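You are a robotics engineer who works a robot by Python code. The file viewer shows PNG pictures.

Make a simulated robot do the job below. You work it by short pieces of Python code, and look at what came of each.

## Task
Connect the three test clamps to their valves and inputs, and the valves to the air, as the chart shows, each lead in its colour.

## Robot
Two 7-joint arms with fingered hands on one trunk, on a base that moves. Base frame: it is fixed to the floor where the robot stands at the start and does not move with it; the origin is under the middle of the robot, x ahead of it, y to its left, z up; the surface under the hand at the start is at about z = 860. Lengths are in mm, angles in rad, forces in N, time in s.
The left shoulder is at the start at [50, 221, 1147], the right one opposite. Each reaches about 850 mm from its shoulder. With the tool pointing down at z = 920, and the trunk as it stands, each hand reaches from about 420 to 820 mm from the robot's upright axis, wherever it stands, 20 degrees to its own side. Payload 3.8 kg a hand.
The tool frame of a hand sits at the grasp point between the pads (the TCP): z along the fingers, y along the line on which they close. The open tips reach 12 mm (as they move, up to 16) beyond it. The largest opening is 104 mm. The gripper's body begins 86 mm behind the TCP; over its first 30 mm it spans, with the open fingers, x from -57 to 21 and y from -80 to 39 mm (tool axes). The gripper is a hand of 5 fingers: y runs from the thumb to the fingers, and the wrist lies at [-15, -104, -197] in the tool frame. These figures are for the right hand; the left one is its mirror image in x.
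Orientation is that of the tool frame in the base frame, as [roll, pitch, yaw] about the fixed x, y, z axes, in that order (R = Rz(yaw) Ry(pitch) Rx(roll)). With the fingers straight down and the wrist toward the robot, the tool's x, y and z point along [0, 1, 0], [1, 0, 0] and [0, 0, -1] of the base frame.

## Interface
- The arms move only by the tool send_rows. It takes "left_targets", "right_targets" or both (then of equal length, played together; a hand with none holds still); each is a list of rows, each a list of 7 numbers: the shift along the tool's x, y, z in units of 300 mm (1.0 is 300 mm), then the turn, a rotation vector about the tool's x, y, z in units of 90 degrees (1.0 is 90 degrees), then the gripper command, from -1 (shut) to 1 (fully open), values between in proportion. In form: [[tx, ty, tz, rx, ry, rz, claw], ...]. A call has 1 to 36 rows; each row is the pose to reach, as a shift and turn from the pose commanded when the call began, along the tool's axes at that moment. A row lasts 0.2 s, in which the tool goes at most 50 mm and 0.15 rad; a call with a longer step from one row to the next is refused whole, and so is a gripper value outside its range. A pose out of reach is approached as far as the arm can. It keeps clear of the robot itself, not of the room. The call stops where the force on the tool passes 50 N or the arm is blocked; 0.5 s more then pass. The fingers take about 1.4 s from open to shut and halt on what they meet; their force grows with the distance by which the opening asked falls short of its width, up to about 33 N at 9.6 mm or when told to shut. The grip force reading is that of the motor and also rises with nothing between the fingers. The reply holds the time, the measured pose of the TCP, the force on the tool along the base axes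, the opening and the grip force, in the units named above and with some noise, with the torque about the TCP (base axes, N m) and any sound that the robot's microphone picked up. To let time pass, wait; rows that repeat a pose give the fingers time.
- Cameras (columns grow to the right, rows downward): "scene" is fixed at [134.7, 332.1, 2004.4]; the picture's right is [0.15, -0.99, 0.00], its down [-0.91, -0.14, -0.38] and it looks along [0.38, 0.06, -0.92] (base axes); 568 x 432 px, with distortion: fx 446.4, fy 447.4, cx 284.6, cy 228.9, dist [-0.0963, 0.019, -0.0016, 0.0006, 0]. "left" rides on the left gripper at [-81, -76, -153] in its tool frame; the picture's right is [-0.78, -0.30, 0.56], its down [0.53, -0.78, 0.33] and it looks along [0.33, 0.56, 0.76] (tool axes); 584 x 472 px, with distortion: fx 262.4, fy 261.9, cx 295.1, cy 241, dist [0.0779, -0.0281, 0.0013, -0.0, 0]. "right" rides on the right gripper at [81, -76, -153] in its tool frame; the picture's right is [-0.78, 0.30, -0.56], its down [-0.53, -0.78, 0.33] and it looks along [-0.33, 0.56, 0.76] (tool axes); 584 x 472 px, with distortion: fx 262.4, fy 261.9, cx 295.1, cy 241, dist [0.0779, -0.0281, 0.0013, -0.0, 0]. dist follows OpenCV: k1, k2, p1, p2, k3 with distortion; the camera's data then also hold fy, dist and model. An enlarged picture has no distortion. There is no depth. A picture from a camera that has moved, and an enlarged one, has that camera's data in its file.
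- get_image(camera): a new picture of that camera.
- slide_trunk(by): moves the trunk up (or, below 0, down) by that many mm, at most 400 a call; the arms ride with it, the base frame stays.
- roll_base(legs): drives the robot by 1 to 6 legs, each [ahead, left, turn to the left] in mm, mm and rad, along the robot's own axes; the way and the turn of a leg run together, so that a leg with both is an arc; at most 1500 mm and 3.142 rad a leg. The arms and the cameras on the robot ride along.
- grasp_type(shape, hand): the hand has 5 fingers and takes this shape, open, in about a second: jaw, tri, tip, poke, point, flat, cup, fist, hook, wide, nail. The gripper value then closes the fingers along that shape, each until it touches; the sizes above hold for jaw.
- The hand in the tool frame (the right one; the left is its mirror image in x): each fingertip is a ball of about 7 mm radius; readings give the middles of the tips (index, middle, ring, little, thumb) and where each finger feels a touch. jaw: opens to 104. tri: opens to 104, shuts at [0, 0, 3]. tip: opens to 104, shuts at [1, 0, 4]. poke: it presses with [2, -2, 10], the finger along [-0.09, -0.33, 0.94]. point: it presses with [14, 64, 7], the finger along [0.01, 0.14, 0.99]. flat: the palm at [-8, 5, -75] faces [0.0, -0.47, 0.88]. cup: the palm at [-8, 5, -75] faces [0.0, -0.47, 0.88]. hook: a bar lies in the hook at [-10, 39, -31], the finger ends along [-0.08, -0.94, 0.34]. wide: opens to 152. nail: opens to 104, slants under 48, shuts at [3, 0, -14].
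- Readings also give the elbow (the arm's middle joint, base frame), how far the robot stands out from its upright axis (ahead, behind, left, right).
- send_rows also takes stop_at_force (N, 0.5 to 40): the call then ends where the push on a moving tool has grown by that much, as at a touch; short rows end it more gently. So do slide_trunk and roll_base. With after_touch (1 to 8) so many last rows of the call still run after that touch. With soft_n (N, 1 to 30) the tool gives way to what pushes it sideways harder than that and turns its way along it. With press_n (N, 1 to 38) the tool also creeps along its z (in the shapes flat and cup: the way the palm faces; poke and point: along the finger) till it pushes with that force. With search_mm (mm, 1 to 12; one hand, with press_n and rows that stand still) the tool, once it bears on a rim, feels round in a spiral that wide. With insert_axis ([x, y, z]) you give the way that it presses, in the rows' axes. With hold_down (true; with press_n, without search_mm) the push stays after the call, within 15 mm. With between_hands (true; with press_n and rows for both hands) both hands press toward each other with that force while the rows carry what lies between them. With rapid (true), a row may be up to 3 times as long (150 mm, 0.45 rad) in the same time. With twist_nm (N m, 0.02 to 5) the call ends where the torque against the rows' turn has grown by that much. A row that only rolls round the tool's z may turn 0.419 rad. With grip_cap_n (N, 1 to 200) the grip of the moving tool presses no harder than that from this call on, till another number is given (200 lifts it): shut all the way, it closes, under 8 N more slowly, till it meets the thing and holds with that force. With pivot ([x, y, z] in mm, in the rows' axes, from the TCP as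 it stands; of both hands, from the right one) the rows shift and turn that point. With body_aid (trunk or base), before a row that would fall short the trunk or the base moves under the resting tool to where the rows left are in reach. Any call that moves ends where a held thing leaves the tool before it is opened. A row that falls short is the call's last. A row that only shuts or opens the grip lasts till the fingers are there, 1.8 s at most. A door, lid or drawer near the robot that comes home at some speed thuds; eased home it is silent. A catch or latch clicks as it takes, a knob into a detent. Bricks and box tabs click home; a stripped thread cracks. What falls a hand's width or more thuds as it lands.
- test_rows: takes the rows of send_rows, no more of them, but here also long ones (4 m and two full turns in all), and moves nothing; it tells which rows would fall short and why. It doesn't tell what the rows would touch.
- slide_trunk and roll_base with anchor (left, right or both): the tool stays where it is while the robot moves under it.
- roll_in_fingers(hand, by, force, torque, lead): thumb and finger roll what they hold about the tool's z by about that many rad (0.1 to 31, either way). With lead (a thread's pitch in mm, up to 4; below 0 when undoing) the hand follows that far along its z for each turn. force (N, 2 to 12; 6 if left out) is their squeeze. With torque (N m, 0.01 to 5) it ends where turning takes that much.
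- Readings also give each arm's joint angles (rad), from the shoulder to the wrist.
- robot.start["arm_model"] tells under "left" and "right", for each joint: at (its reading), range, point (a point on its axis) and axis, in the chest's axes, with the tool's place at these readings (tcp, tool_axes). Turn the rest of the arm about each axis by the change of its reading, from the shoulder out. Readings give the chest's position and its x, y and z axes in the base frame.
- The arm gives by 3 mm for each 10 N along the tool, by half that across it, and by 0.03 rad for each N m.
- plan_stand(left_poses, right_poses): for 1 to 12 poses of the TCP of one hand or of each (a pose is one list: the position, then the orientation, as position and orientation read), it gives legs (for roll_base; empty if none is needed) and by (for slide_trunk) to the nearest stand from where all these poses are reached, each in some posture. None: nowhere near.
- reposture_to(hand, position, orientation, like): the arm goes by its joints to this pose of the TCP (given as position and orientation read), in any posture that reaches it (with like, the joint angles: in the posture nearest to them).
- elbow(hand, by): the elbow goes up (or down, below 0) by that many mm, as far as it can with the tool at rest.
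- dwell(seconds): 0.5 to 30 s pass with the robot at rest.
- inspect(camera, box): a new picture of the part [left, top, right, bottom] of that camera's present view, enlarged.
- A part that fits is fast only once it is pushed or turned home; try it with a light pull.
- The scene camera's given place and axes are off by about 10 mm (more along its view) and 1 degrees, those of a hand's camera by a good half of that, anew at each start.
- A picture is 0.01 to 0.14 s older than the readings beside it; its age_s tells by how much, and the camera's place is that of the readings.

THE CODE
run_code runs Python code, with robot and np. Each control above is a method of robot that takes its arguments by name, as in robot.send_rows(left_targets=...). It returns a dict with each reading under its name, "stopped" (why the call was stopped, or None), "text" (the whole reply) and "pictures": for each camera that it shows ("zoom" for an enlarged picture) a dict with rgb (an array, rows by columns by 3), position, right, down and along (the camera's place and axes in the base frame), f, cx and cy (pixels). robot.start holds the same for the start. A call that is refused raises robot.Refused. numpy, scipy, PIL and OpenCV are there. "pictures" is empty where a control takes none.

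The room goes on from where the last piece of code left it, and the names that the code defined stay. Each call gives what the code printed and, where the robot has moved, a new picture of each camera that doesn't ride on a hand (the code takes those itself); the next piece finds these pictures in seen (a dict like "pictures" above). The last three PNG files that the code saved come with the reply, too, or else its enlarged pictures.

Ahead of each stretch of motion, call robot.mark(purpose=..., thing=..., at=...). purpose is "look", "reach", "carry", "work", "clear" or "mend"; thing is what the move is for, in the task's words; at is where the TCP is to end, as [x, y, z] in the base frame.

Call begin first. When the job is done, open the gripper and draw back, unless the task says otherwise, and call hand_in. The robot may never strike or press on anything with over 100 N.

Request:
begin()

```text
The code runs in /workdir/runs/start0.
time: 0.0
left_position: [362.7, 419.4, 1110.4]
left_orientation: [3.14, 0.0, 1.57]
left_ft_force: [0.6, 0.2, -0.7]
left_ft_torque: [-0.03, 0.0, 0.0]
left_width: 103.7
left_grip_force: 0.1
left_shape: jaw
left_fingertips: [[-5.4, 58.4, 2.6], [11.0, 58.7, 4.0], [28.4, 59.6, -0.1], [43.1, 56.4, -18.4], [-0.1, -59.1, 2.4]]
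left_joint angles: [0.134, 1.141, 0.853, 2.187, 1.374, -1.885, 0.288]
left_elbow: [69.0, 495.9, 1045.8]
right_position: [583.9, -82.5, 1087.1]
right_orientation: [-3.141, 0.002, 1.572]
right_ft_force: [-0.5, 0.1, -0.5]
right_ft_torque: [0.03, 0.01, 0.0]
right_width: 103.6
right_grip_force: 0.1
right_shape: jaw
right_fingertips: [[5.7, 58.0, 3.5], [-10.9, 59.1, 4.2], [-27.9, 59.4, 0.4], [-43.8, 57.6, -19.2], [0.3, -58.5, 1.4]]
right_joint angles: [1.747, 0.565, -1.222, 1.639, 1.066, -1.593, 0.976]
right_elbow: [310.6, -355.1, 1167.9]
trunk travel left (down, up): [-225.0, 231.0]
robot x, y, heading: [0.0, -1.7, -0.001]
stands out: [660.0, 327.0, 565.0, 429.0]
chest position: [11.5, 1.0, 1152.4]
chest axes: [[0.99, 0.0, -0.1411], [0.0, 1.0, -0.0001], [0.1411, 0.0001, 0.99]]
at 0 s; pictures: scene
```

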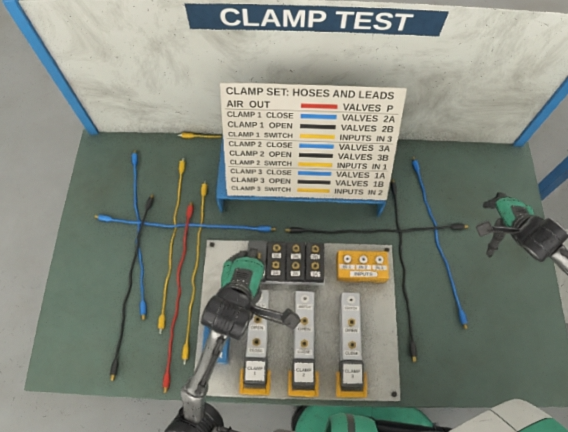

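```python
import numpy as np, cv2
from PIL import Image
print(robot.start.keys())
print({k:v for k,v in robot.start['pictures']['scene'].items() if k!='rgb'})
r=robot.inspect(camera='scene',box=[210,75,415,215]); Image.fromarray(r['pictures']['zoom']['rgb']).save('a.png')
print({k:v for k,v in r['pictures']['zoom'].items() if k!='rgb'}, r['pictures']['zoom']['rgb'].shape)
r=robot.inspect(camera='scene',box=[190,230,410,410]); Image.fromarray(r['pictures']['zoom']['rgb']).save('b.png')
r=robot.inspect(camera='scene',box=[20,120,300,410]); Image.fromarray(r['pictures']['zoom']['rgb']).save('c.png')
print(robot.start['arm_model'])
```

```text
dict_keys(['stopped', 'text', 'time', 'left_position', 'left_orientation', 'left_ft_force', 'left_ft_torque', 'left_width', 'left_grip_force', 'left_shape', 'left_fingertips', 'left_joint angles', 'left_elbow', 'right_position', 'right_orientation', 'right_ft_force', 'right_ft_torque', 'right_width', 'right_grip_force', 'right_shape', 'right_fingertips', 'right_joint angles', 'right_elbow', 'trunk travel left (down, up)', 'robot x, y, heading', 'stands out', 'chest position', 'chest axes', 'pictures', 'arm_model'])
{'position': array([ 134.7,  332.1, 2004.4]), 'right': array([ 0.1541, -0.9881,  0.    ]), 'down': array([-0.9137, -0.1425, -0.3806]), 'along': array([ 0.3761,  0.0586, -0.9247]), 'f': 446.4, 'cx': 284.6, 'cy': 228.9, 'fy': 447.4, 'dist': array([-0.0963,  0.019 , -0.0016,  0.0006,  0.    ]), 'model': 'radial', 'age_s': 0.047}
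{'position': array([ 134.7,  332.1, 2004.4]), 'right': array([ 0.1541, -0.9881,  0.    ]), 'down': array([-0.9137, -0.1425, -0.3806]), 'along': array([ 0.3761,  0.0586, -0.9247]), 'f': 1217.1, 'cx': 206.1, 'cy': 448.7, 'age_s': 0.047} (434, 568, 3)
{'left': {'at': [0.13456, 1.14127, 0.85277, 2.18707, 1.37357, -1.8853, 0.28746], 'range': [[-1.15192, 2.96706], [-0.40143, 2.56563], [-2.56563, 2.56563], [0.03491, 2.51327], [-2.86234, 2.86234], [-2.00713, 2.00713], [-3.00197, 3.00197]], 'point': [[39.7, 152.0, 0.2], [39.7, 221.0, 0.2], [44.6, 300.7, -35.9], [72.6, 495.8, -97.5], [128.1, 494.8, -3.7], [222.8, 434.6, 189.1], [261.7, 434.6, 150.3]], 'axis': [[0.0, -1.0, -0.0001], [0.9909, 0.0, 0.1345], [-0.056, -0.9092, 0.4125], [0.8267, -0.2739, -0.4915], [-0.4245, 0.2698, -0.8643], [-0.2002, -0.9589, -0.201], [-0.7084, 0.0, 0.7058]], 'slides': [False, False, False, False, False, False, False], 'tcp': [354.0, 419.6, 8.6], 'tool_axes': [[0.0, 1.0, 0.0001], [0.99, 0.0, 0.141], [0.141, 0.0001, -0.99]]}, 'right': {'at': [1.74673, 0.56584, -1.2226, 1.63869, 1.06552, -1.59401, 0.97616], 'range': [[-1.15192, 2.96706], [-0.40143, 2.56563], [-2.56563, 2.56563], [0.03491, 2.51327], [-2.86234, 2.86234], [-2.00713, 2.00713], [-3.00197, 3.00197]], 'point': [[39.7, -152.2, 0.2], [39.7, -221.2, 0.2], [112.5, -268.2, 13.2], [295.3, -354.3, 56.0], [360.5, -281.6, 104.5], [445.0, -97.0, 196.7], [483.9, -97.0, 157.9]], 'axis': [[0.0, -1.0, -0.0001], [0.1753, 0.0001, -0.9845], [0.8311, -0.5362, 0.1479], [-0.3449, -0.2881, 0.8933], [0.3789, 0.828, 0.4133], [0.5845, -0.5604, 0.5867], [0.7084, 0.0, -0.7058]], 'slides': [False, False, False, False, False, False, False], 'tcp': [576.2, -82.0, 16.2], 'tool_axes': [[0.0002, 1.0, 0.0002], [0.99, -0.0002, 0.141], [0.141, 0.0002, -0.99]]}}
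at 0 s; pictures: a.png, b.png, c.png
```

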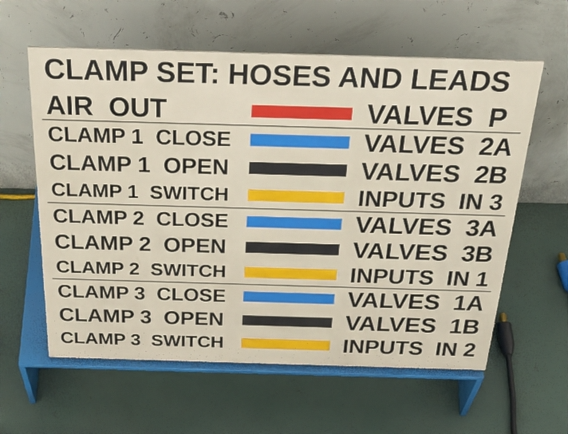

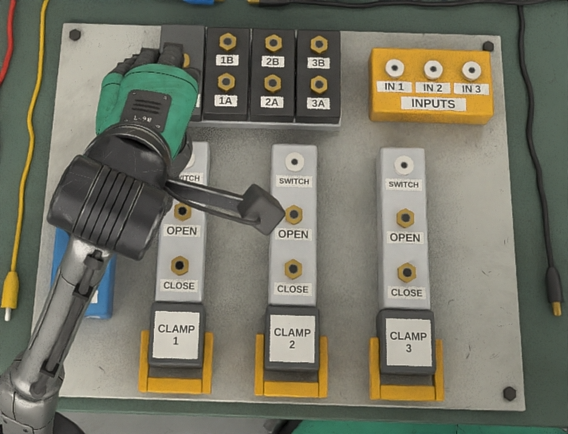

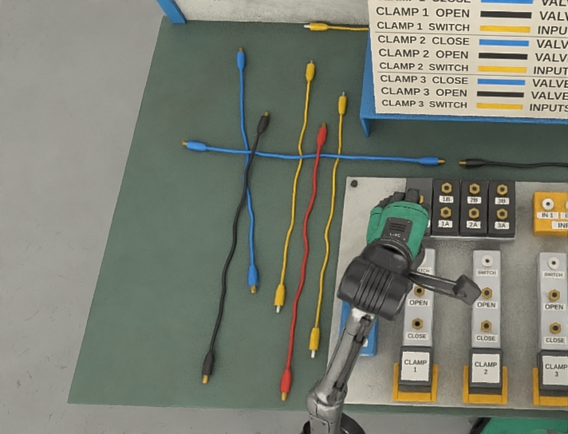

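```python
import pickle, os
def save(p,name): Image.fromarray(p['rgb']).save(name)
PICS={}
for c in ['left','right']:
    r=robot.get_image(camera=c); p=r['pictures'][c]; PICS['start_'+c]=p
    print({k:v for k,v in p.items() if k!='rgb'})
    Image.fromarray(p['rgb']).resize((1168,944),Image.LANCZOS).save(c+'.png')
r=robot.inspect(camera='scene',box=[300,130,568,400]); save(r['pictures']['zoom'],'c.png')
```

```text
{'position': array([ 286.8,  338.9, 1262.7]), 'right': array([-0.2957, -0.7755, -0.5578]), 'down': array([-0.776 ,  0.5356, -0.3332]), 'along': array([ 0.5572,  0.3343, -0.7601]), 'f': 262.4, 'cx': 295.1, 'cy': 241.0, 'fy': 261.9, 'dist': array([ 0.0779, -0.0281,  0.0013, -0.    ,  0.    ]), 'model': 'radial', 'age_s': 0.022}
{'position': array([ 5.0750e+02, -7.0000e-01,  1.2386e+03]), 'right': array([ 0.2953, -0.7769,  0.5561]), 'down': array([-0.7768, -0.5341, -0.3335]), 'along': array([ 0.5561, -0.3335, -0.7613]), 'f': 262.4, 'cx': 295.1, 'cy': 241.0, 'fy': 261.9, 'dist': array([ 0.0779, -0.0281,  0.0013, -0.    ,  0.    ]), 'model': 'radial', 'age_s': 0.038}
at 0 s; pictures: left.png, right.png, c.png
```

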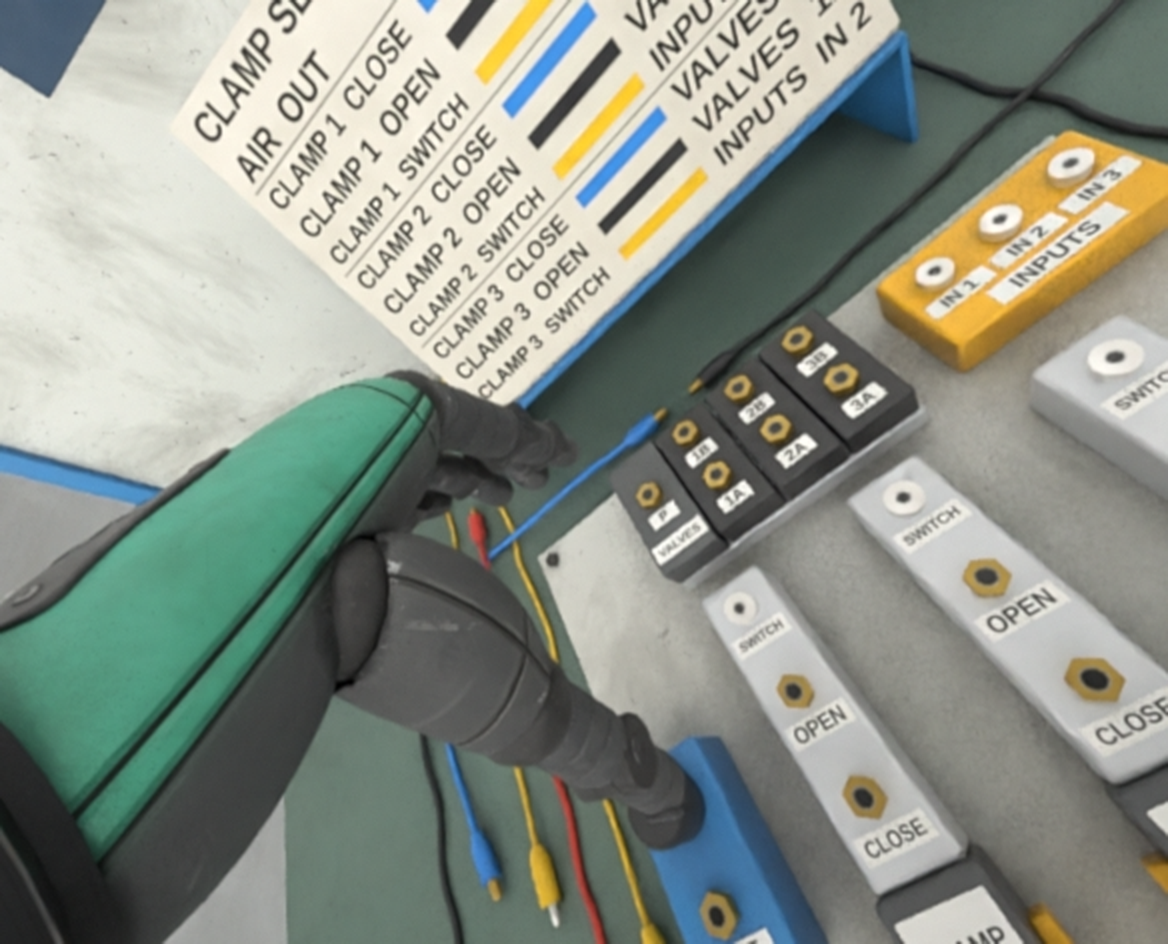

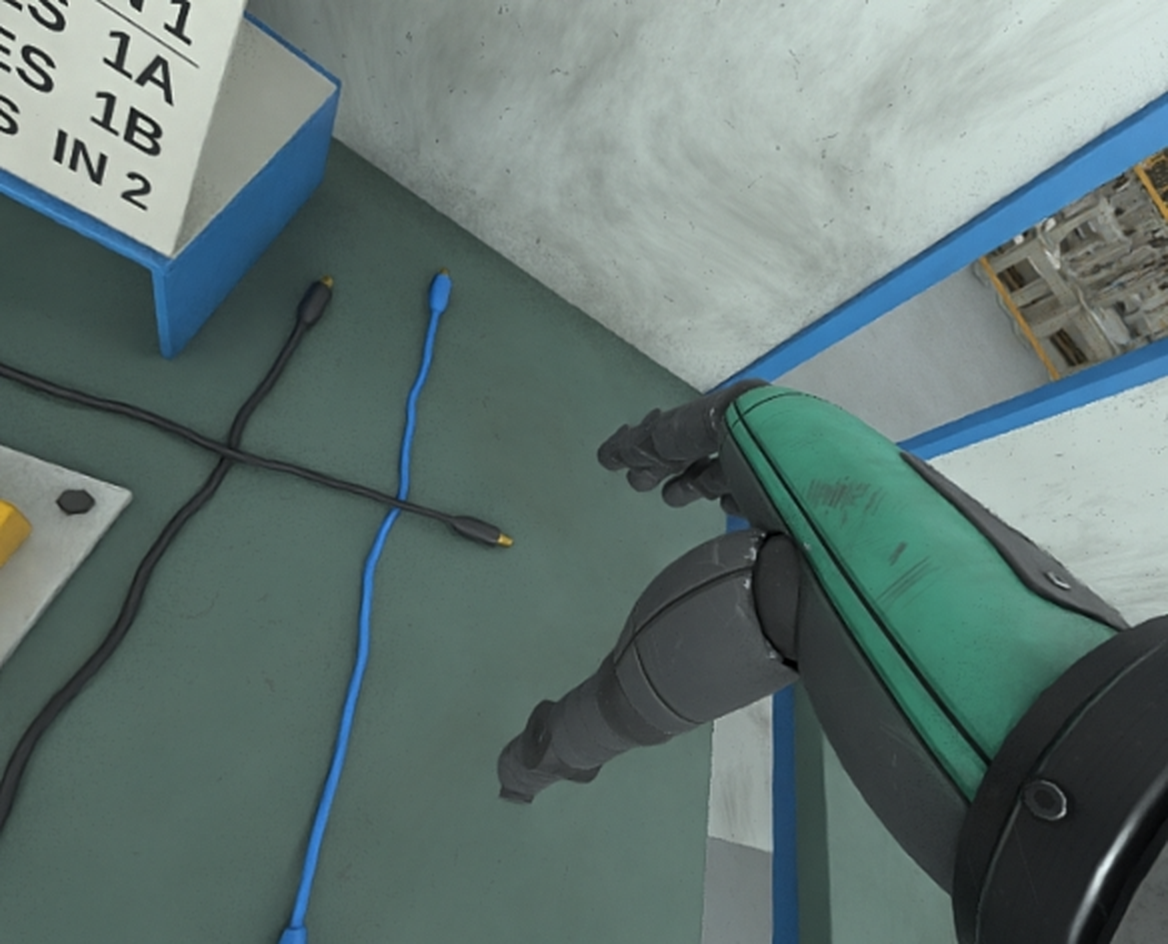

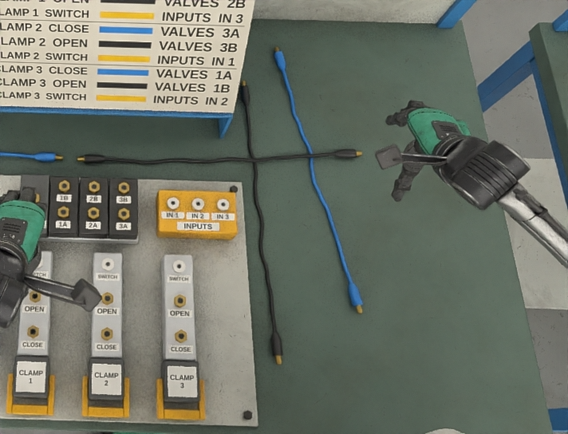

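```python
from scipy.spatial.transform import Rotation as Rot
def ray(p,u,v):
    f=p['f']; fy=p.get('fy',f)
    if 'dist' in p:
        K=np.array([[f,0,p['cx']],[0,fy,p['cy']],[0,0,1.]])
        xy=cv2.undistortPoints(np.array([[[u,v]]],float),K,np.array(p['dist'],float)).ravel()
    else: xy=np.array([(u-p['cx'])/f,(v-p['cy'])/fy])
    d=np.array(p['along'])+xy[0]*np.array(p['right'])+xy[1]*np.array(p['down'])
    return np.array(p['position'],float), d/np.linalg.norm(d)
def onz(p,u,v,z):
    o,d=ray(p,u,v); return o+d*(z-o[2])/d[2]
def proj(p,X):
    X=np.atleast_2d(np.array(X,float))-np.array(p['position'])
    c=np.stack([X@np.array(p['right']),X@np.array(p['down']),X@np.array(p['along'])],1)
    x=c[:,0]/c[:,2]; y=c[:,1]/c[:,2]
    if 'dist' in p:
        k1,k2,p1,p2,k3=p['dist']; r2=x*x+y*y; s=1+k1*r2+k2*r2**2+k3*r2**3
        x,y=x*s+2*p1*x*y+p2*(r2+2*x*x), y*s+p1*(r2+2*y*y)+2*p2*x*y
    return np.stack([p['f']*x+p['cx'],p.get('fy',p['f'])*y+p['cy']],1)
def tri(rays):
    A=np.zeros((3,3));b=np.zeros(3)
    for o,d in rays:
        M=np.eye(3)-np.outer(d,d);A+=M;b+=M@o
    X=np.linalg.solve(A,b)
    return X,[float(np.linalg.norm((np.eye(3)-np.outer(d,d))@(X-o))) for o,d in rays]
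def zoom(cam,box):
    return robot.inspect(camera=cam,box=[int(b) for b in box])['pictures']['zoom']
np.set_printoptions(precision=1,suppress=True,linewidth=160)
z1=zoom('right',[205,225,305,305]); save(z1,'a.png'); PICS['z1']=z1
z2=zoom('left',[215,400,335,472]); save(z2,'b.png'); PICS['z2']=z2
z3=zoom('left',[295,145,475,295]); save(z3,'c.png'); PICS['z3']=z3
for z in (z1,z2,z3): print(z['f'],z['cx'],z['cy'],z['rgb'].shape)
```

```text
1544.4 525.5 96.9 (475, 584, 3)
1313.9 389.1 -692.4 (475, 584, 3)
835.1 13.9 303.4 (475, 584, 3)
at 0 s; pictures: a.png, b.png, c.png
```

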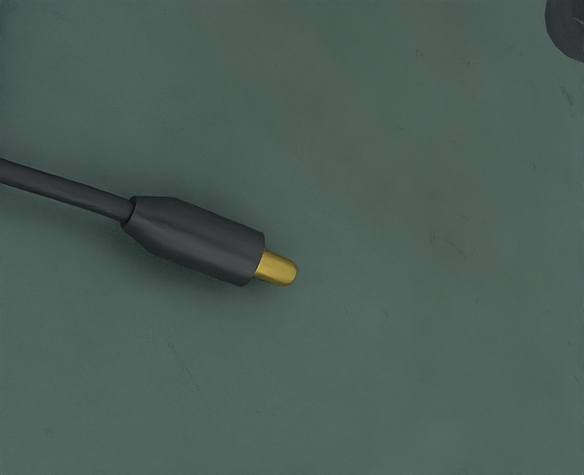

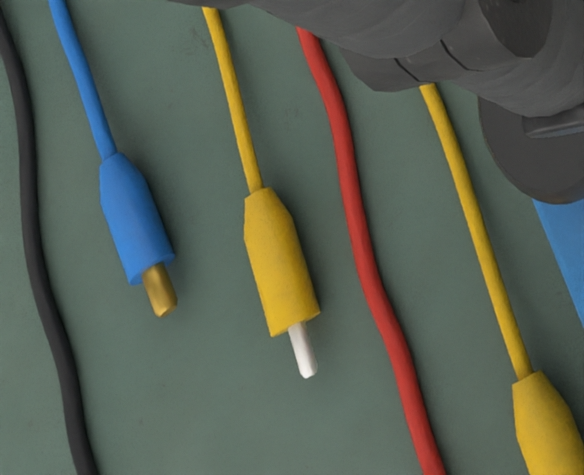

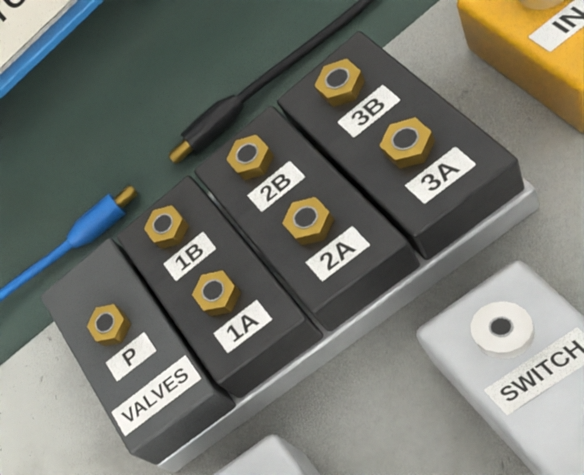

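```python
def grid(p,name,scale=2,step=50,marks=None):
    im=cv2.resize(np.ascontiguousarray(p['rgb']),None,fx=scale,fy=scale,interpolation=cv2.INTER_CUBIC)
    h,w=p['rgb'].shape[:2]
    for x in range(0,w,step):
        cv2.line(im,(int((x+.5)*scale),0),(int((x+.5)*scale),8),(255,0,255),1); cv2.putText(im,str(x),(int(x*scale)+2,20),0,0.4,(255,0,255),1)
    for y in range(0,h,step):
        cv2.line(im,(0,int((y+.5)*scale)),(8,int((y+.5)*scale)),(255,0,255),1); cv2.putText(im,str(y),(10,int(y*scale)+4),0,0.4,(255,0,255),1)
    if marks is not None:
        for (u,v) in marks:
            if np.isfinite(u) and abs(u)<5000 and abs(v)<5000: cv2.drawMarker(im,(int(round((u+.5)*scale-.5)),int(round((v+.5)*scale-.5))),(0,255,255),cv2.MARKER_CROSS,9,1)
    Image.fromarray(im).save(name)
s1=zoom('scene',[245,230,400,330]); PICS['s1']=s1; grid(s1,'a.png')
s2=zoom('scene',[235,280,385,380]); PICS['s2']=s2; grid(s2,'b.png')
l1=zoom('left',[330,215,584,472]); PICS['l1']=l1; grid(l1,'c.png')
l2=zoom('left',[424,50,584,200]); PICS['l2']=l2
```

```text
at 0 s; pictures: a.png, b.png, c.png
```

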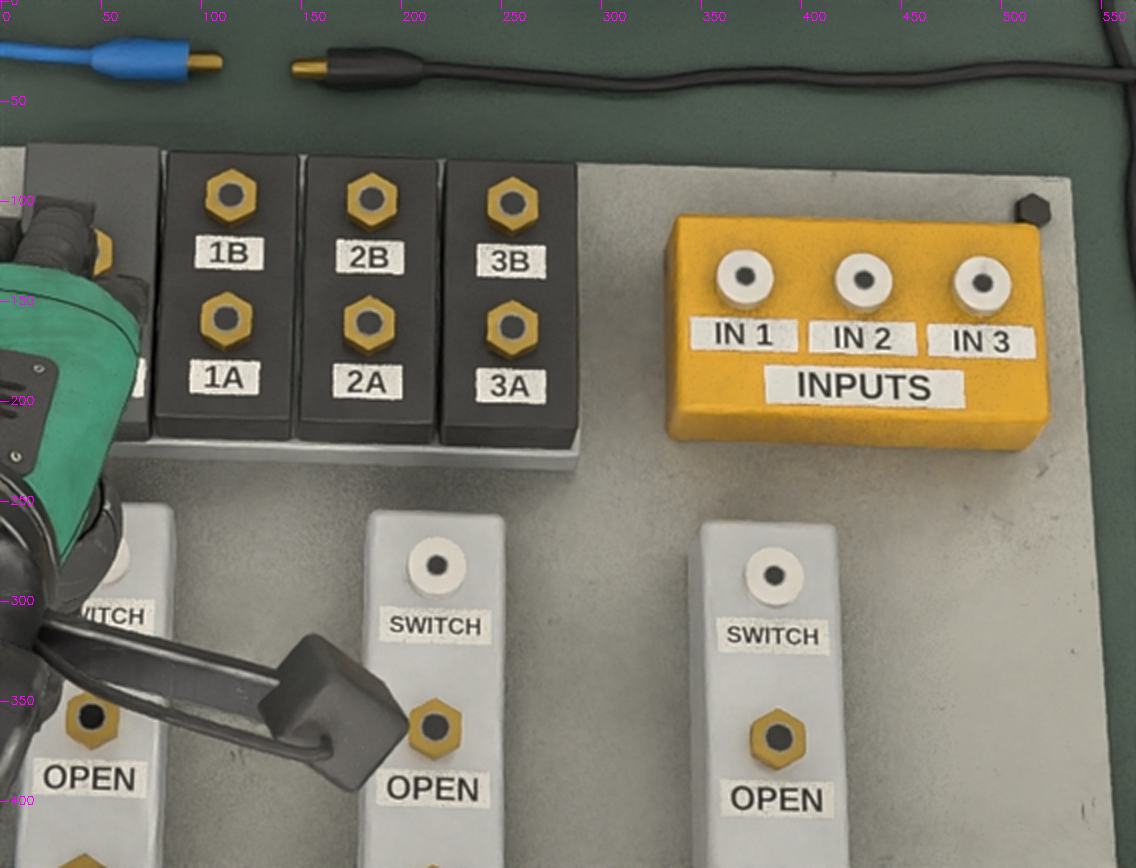

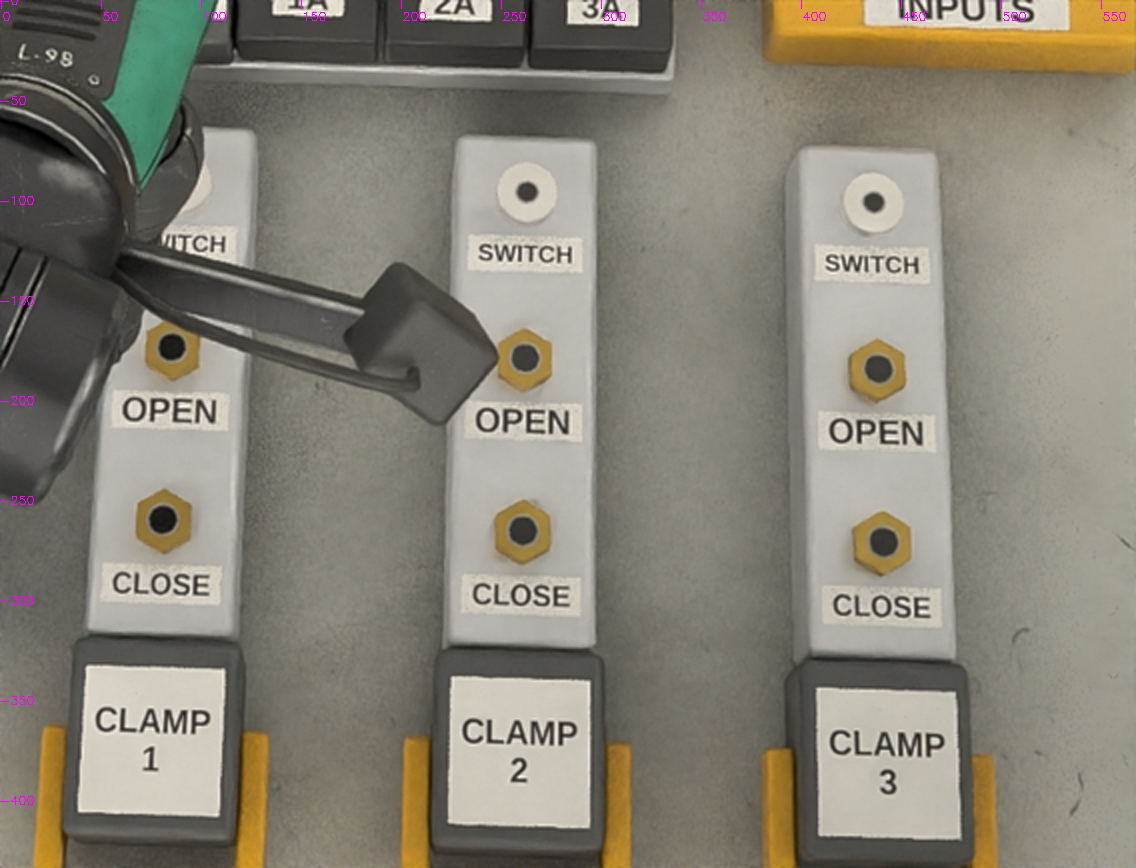

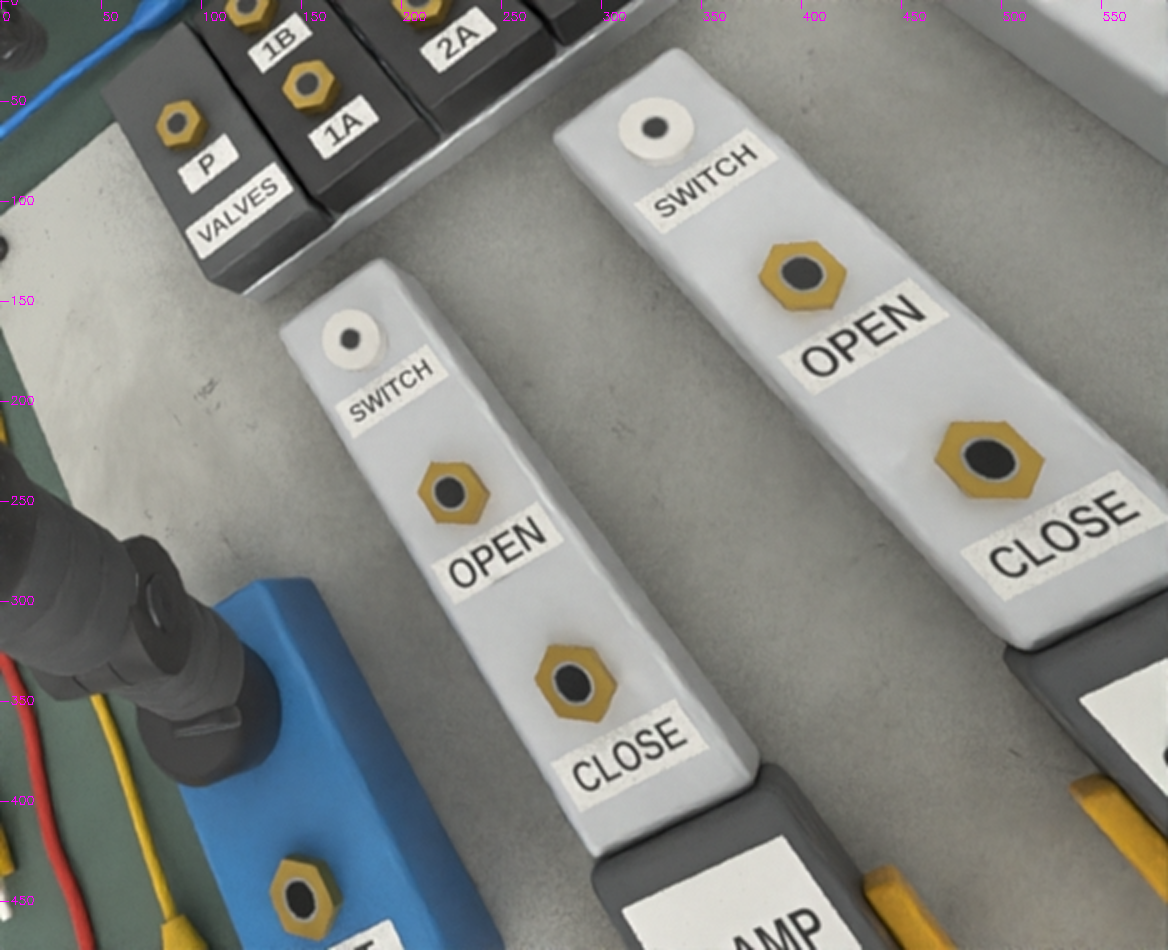

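```python
def dark(p,u,v,r=7):
    g=p['rgb'].astype(float).mean(2)
    for _ in range(3):
        u0,v0=int(round(u)),int(round(v))
        ys,xs=np.mgrid[max(0,v0-r-2):min(g.shape[0],v0+r+3),max(0,u0-r-2):min(g.shape[1],u0+r+3)]
        sub=g[ys,xs]; m=((xs-u)**2+(ys-v)**2)<=r*r
        lo=np.percentile(sub[m],8); hi=np.percentile(sub[m],90)
        w=np.clip(((lo+hi)/2+0.25*(hi-lo)-sub)/(0.5*(hi-lo)),0,1)*m
        u=(w*xs).sum()/w.sum(); v=(w*ys).sum()/w.sum()
    return u,v
OBS=[] # (name,pic,u,v)
def addobs(key,d,sc=2,r=8,ref=True):
    p=PICS[key]; out=[]
    for n,(u,v) in d.items():
        u,v=(u+.5)/sc-.5,(v+.5)/sc-.5
        if ref: 
            u2,v2=dark(p,u,v,r)
            if np.hypot(u2-u,v2-v)>2: print('moved',n,u2-u,v2-v)
            u,v=u2,v2
        OBS.append((n,key,u,v)); out.append((u,v))
    return out
addobs('s1',{'1B':(231,195),'2B':(372,199),'3B':(512,203),'1A':(226,319),'2A':(369,323),'3A':(512,327),'IN1':(745,276),'IN2':(863,279),'IN3':(983,283),'C2S':(437,565),'C3S':(774,575),'C1O':(91,717),'C2O':(435,727),'C3O':(778,737)},r=9)
addobs('s2',{'C2S':(527,191),'C3S':(874,202),'C1O':(171,347),'C2O':(525,358),'C3O':(878,369),'C1C':(163,520),'C2C':(522,531),'C3C':(883,542)},r=9)
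addobs('l1',{'C1S':(350,339),'C1O':(450,492),'C1C':(572,683),'C2S':(654,127),'C2O':(801,273),'C2C':(990,458),'AIR':(300,900)},r=12)
addobs('z3',{'P':(104,324),'1B':(163,226),'2B':(246,156),'3B':(337,78),'1A':(213,291),'2A':(307,217),'3A':(405,140),'C2S':(501,326)},sc=1,r=11)
grid(l2,'a.png')
names=sorted(set(o[0] for o in OBS))
for n in names:
    rs=[ray(PICS[k],u,v) for (m,k,u,v) in OBS if m==n]
    cams=set(k[0] for (m,k,u,v) in OBS if m==n)
    if 's' in cams and len(cams)>1: print(n,*tri(rs))
for (m,k,u,v) in OBS: print(m,k,onz(PICS[k],u,v,910))
```

```text
moved P 0.28092861924176304 -2.0066862411001694
moved 1B -0.7838927370236206 -2.915026469186415
moved 2B 0.5607583377191077 -2.997980142716301
moved 2A -2.059466951923241 -0.22513672728368306
moved 3A -0.47233875878617937 -2.018139923437758
1A [479.5 401.1 915.6] [7.476453353129384, 7.476453353129414]
1B [522.5 405.9 922.8] [7.789273751620193, 7.789273751620178]
2A [474.3 349.7 941.1] [7.845288836689509, 7.845288836689566]
2B [521.3 355.3 936.6] [8.057236042027798, 8.057236042027677]
3A [471.9 302.6 959.5] [7.145365811940188, 7.145365811940237]
3B [520.4 307.1 949.4] [7.721517265680694, 7.721517265680486]
C1C [277.7 421.5 886.2] [5.370166062678651, 5.370166062678426]
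C1O [345.2 437.  834.3] [1.3937974384306329, 1.545959995298271, 2.9379357402492965]
C2C [285.4 306.  982.6] [5.525340544378274, 5.525340544378213]
C2O [ 317.1  317.8 1071.2] [1.162171951851303, 1.154396142695931, 2.316169895286895]
C2S [ 371.4  319.8 1020.1] [5.3302911052113755, 5.327290321421717, 5.301494182103472, 5.356088894277879]
1B s1 [524.8 414.4 910. ]
2B s1 [531.2 364.1 910. ]
3B s1 [537.3 313.9 910. ]
1A s1 [478.7 408.5 910. ]
2A s1 [484.8 358.3 910. ]
3A s1 [491.1 308.  910. ]
IN1 s1 [522.7 228.5 910. ]
IN2 s1 [527.8 186.6 910. ]
IN3 s1 [533.2 144.8 910. ]
C2S s1 [402.2 322.6 910. ]
C3S s1 [416.5 207.7 910. ]
C1O s1 [332.9 430.6 910. ]
C2O s1 [347.3 315.6 910. ]
C3O s1 [361.5 200.8 910. ]
C2S s2 [402.2 322.6 910. ]
C3S s2 [416.6 207.7 910. ]
C1O s2 [333.  430.8 910. ]
C2O s2 [347.3 315.7 910. ]
C3O s2 [361.6 200.8 910. ]
C1C s2 [277.9 423.8 910. ]
C2C s2 [292.3 308.8 910. ]
C3C s2 [306.6 193.8 910. ]
C1S l1 [389.8 425.4 910. ]
C1O l1 [332.6 418.7 910. ]
C1C l1 [275.3 412.2 910. ]
C2S l1 [404.1 305.7 910. ]
C2O l1 [346.9 298.9 910. ]
C2C l1 [289.4 292.  910. ]
AIR l1 [248.1 516.6 910. ]
P z3 [503.2 450.6 910. ]
1B z3 [533.8 400.8 910. ]
2B z3 [540.2 347.9 910. ]
3B z3 [546.8 294.9 910. ]
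1A z3 [485.4 395.  910. ]
2A z3 [491.8 342.1 910. ]
3A z3 [498.3 289.2 910. ]
C2S z3 [404.1 305.7 910. ]
at 0 s; pictures: a.png
```

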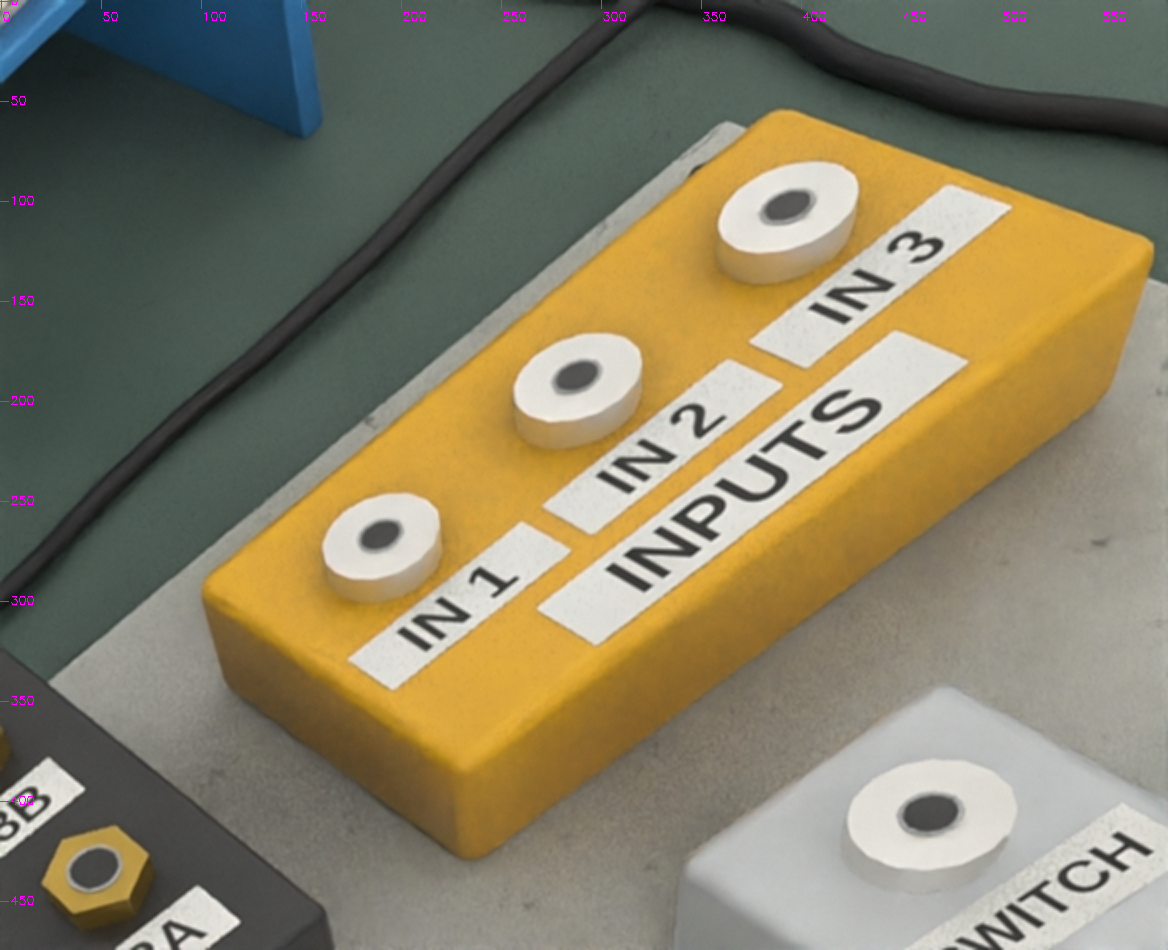

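```python
OBS=[o for o in OBS if o[1]!='z3']
addobs('z3',{'P':(104,324),'1B':(163,226),'2B':(246,156),'3B':(337,78),'1A':(213,291),'2A':(307,217),'3A':(405,140),'C2S':(501,326)},sc=1,ref=False)
addobs('l2',{'IN1':(379,535),'IN2':(576,376),'IN3':(786,205),'C3S':(930,812),'3A':(94,868)},ref=False)
r1=zoom('right',[0,90,270,300]); PICS['r1']=r1; grid(r1,'a.png')
s3=zoom('scene',[350,140,490,265]); PICS['s3']=s3; grid(s3,'b.png')
s4=zoom('scene',[85,125,265,265]); PICS['s4']=s4; grid(s4,'c.png')
```

```text
at 0 s; pictures: a.png, b.png, c.png
```

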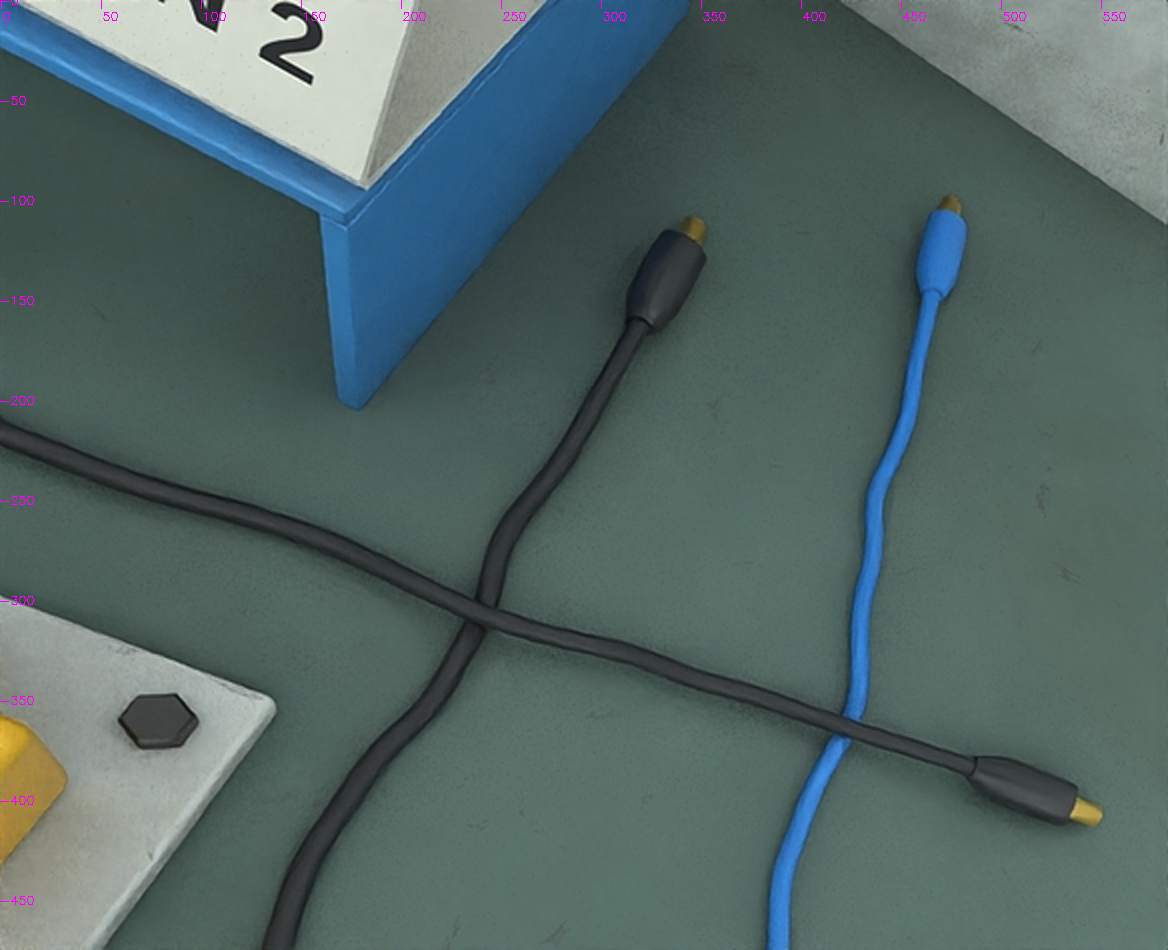

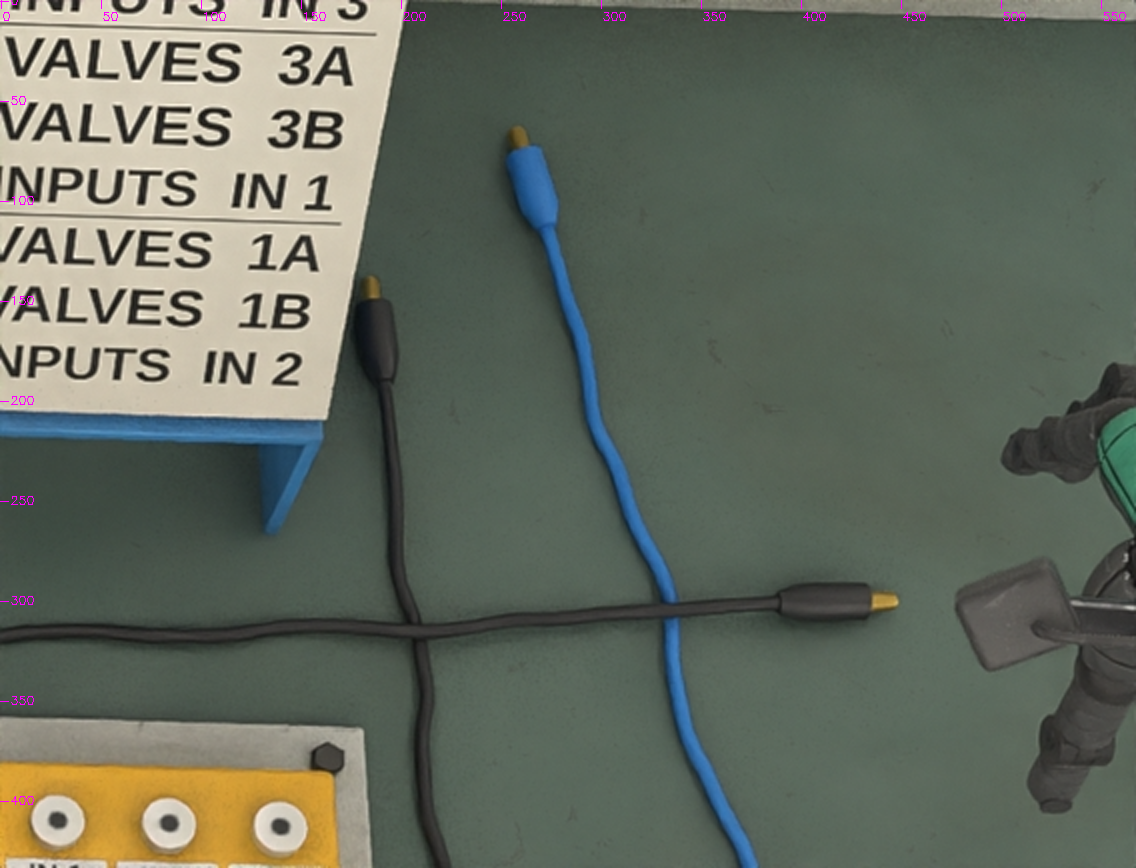

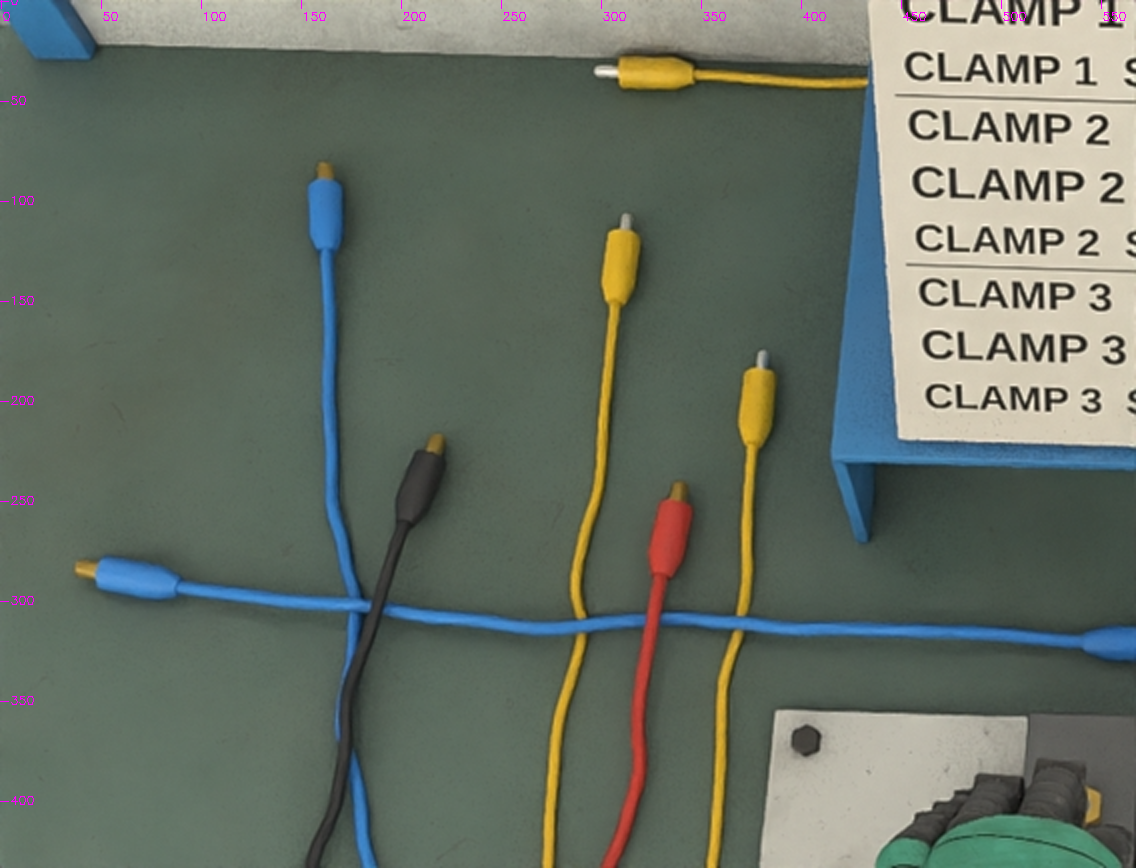

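```python
s5=zoom('scene',[95,290,245,405]); PICS['s5']=s5; grid(s5,'a.png')
s6=zoom('scene',[370,295,490,405]); PICS['s6']=s6; grid(s6,'b.png')
s7=zoom('scene',[160,105,260,215]); PICS['s7']=s7; grid(s7,'c.png')
```

```text
at 0 s; pictures: a.png, b.png, c.png
```

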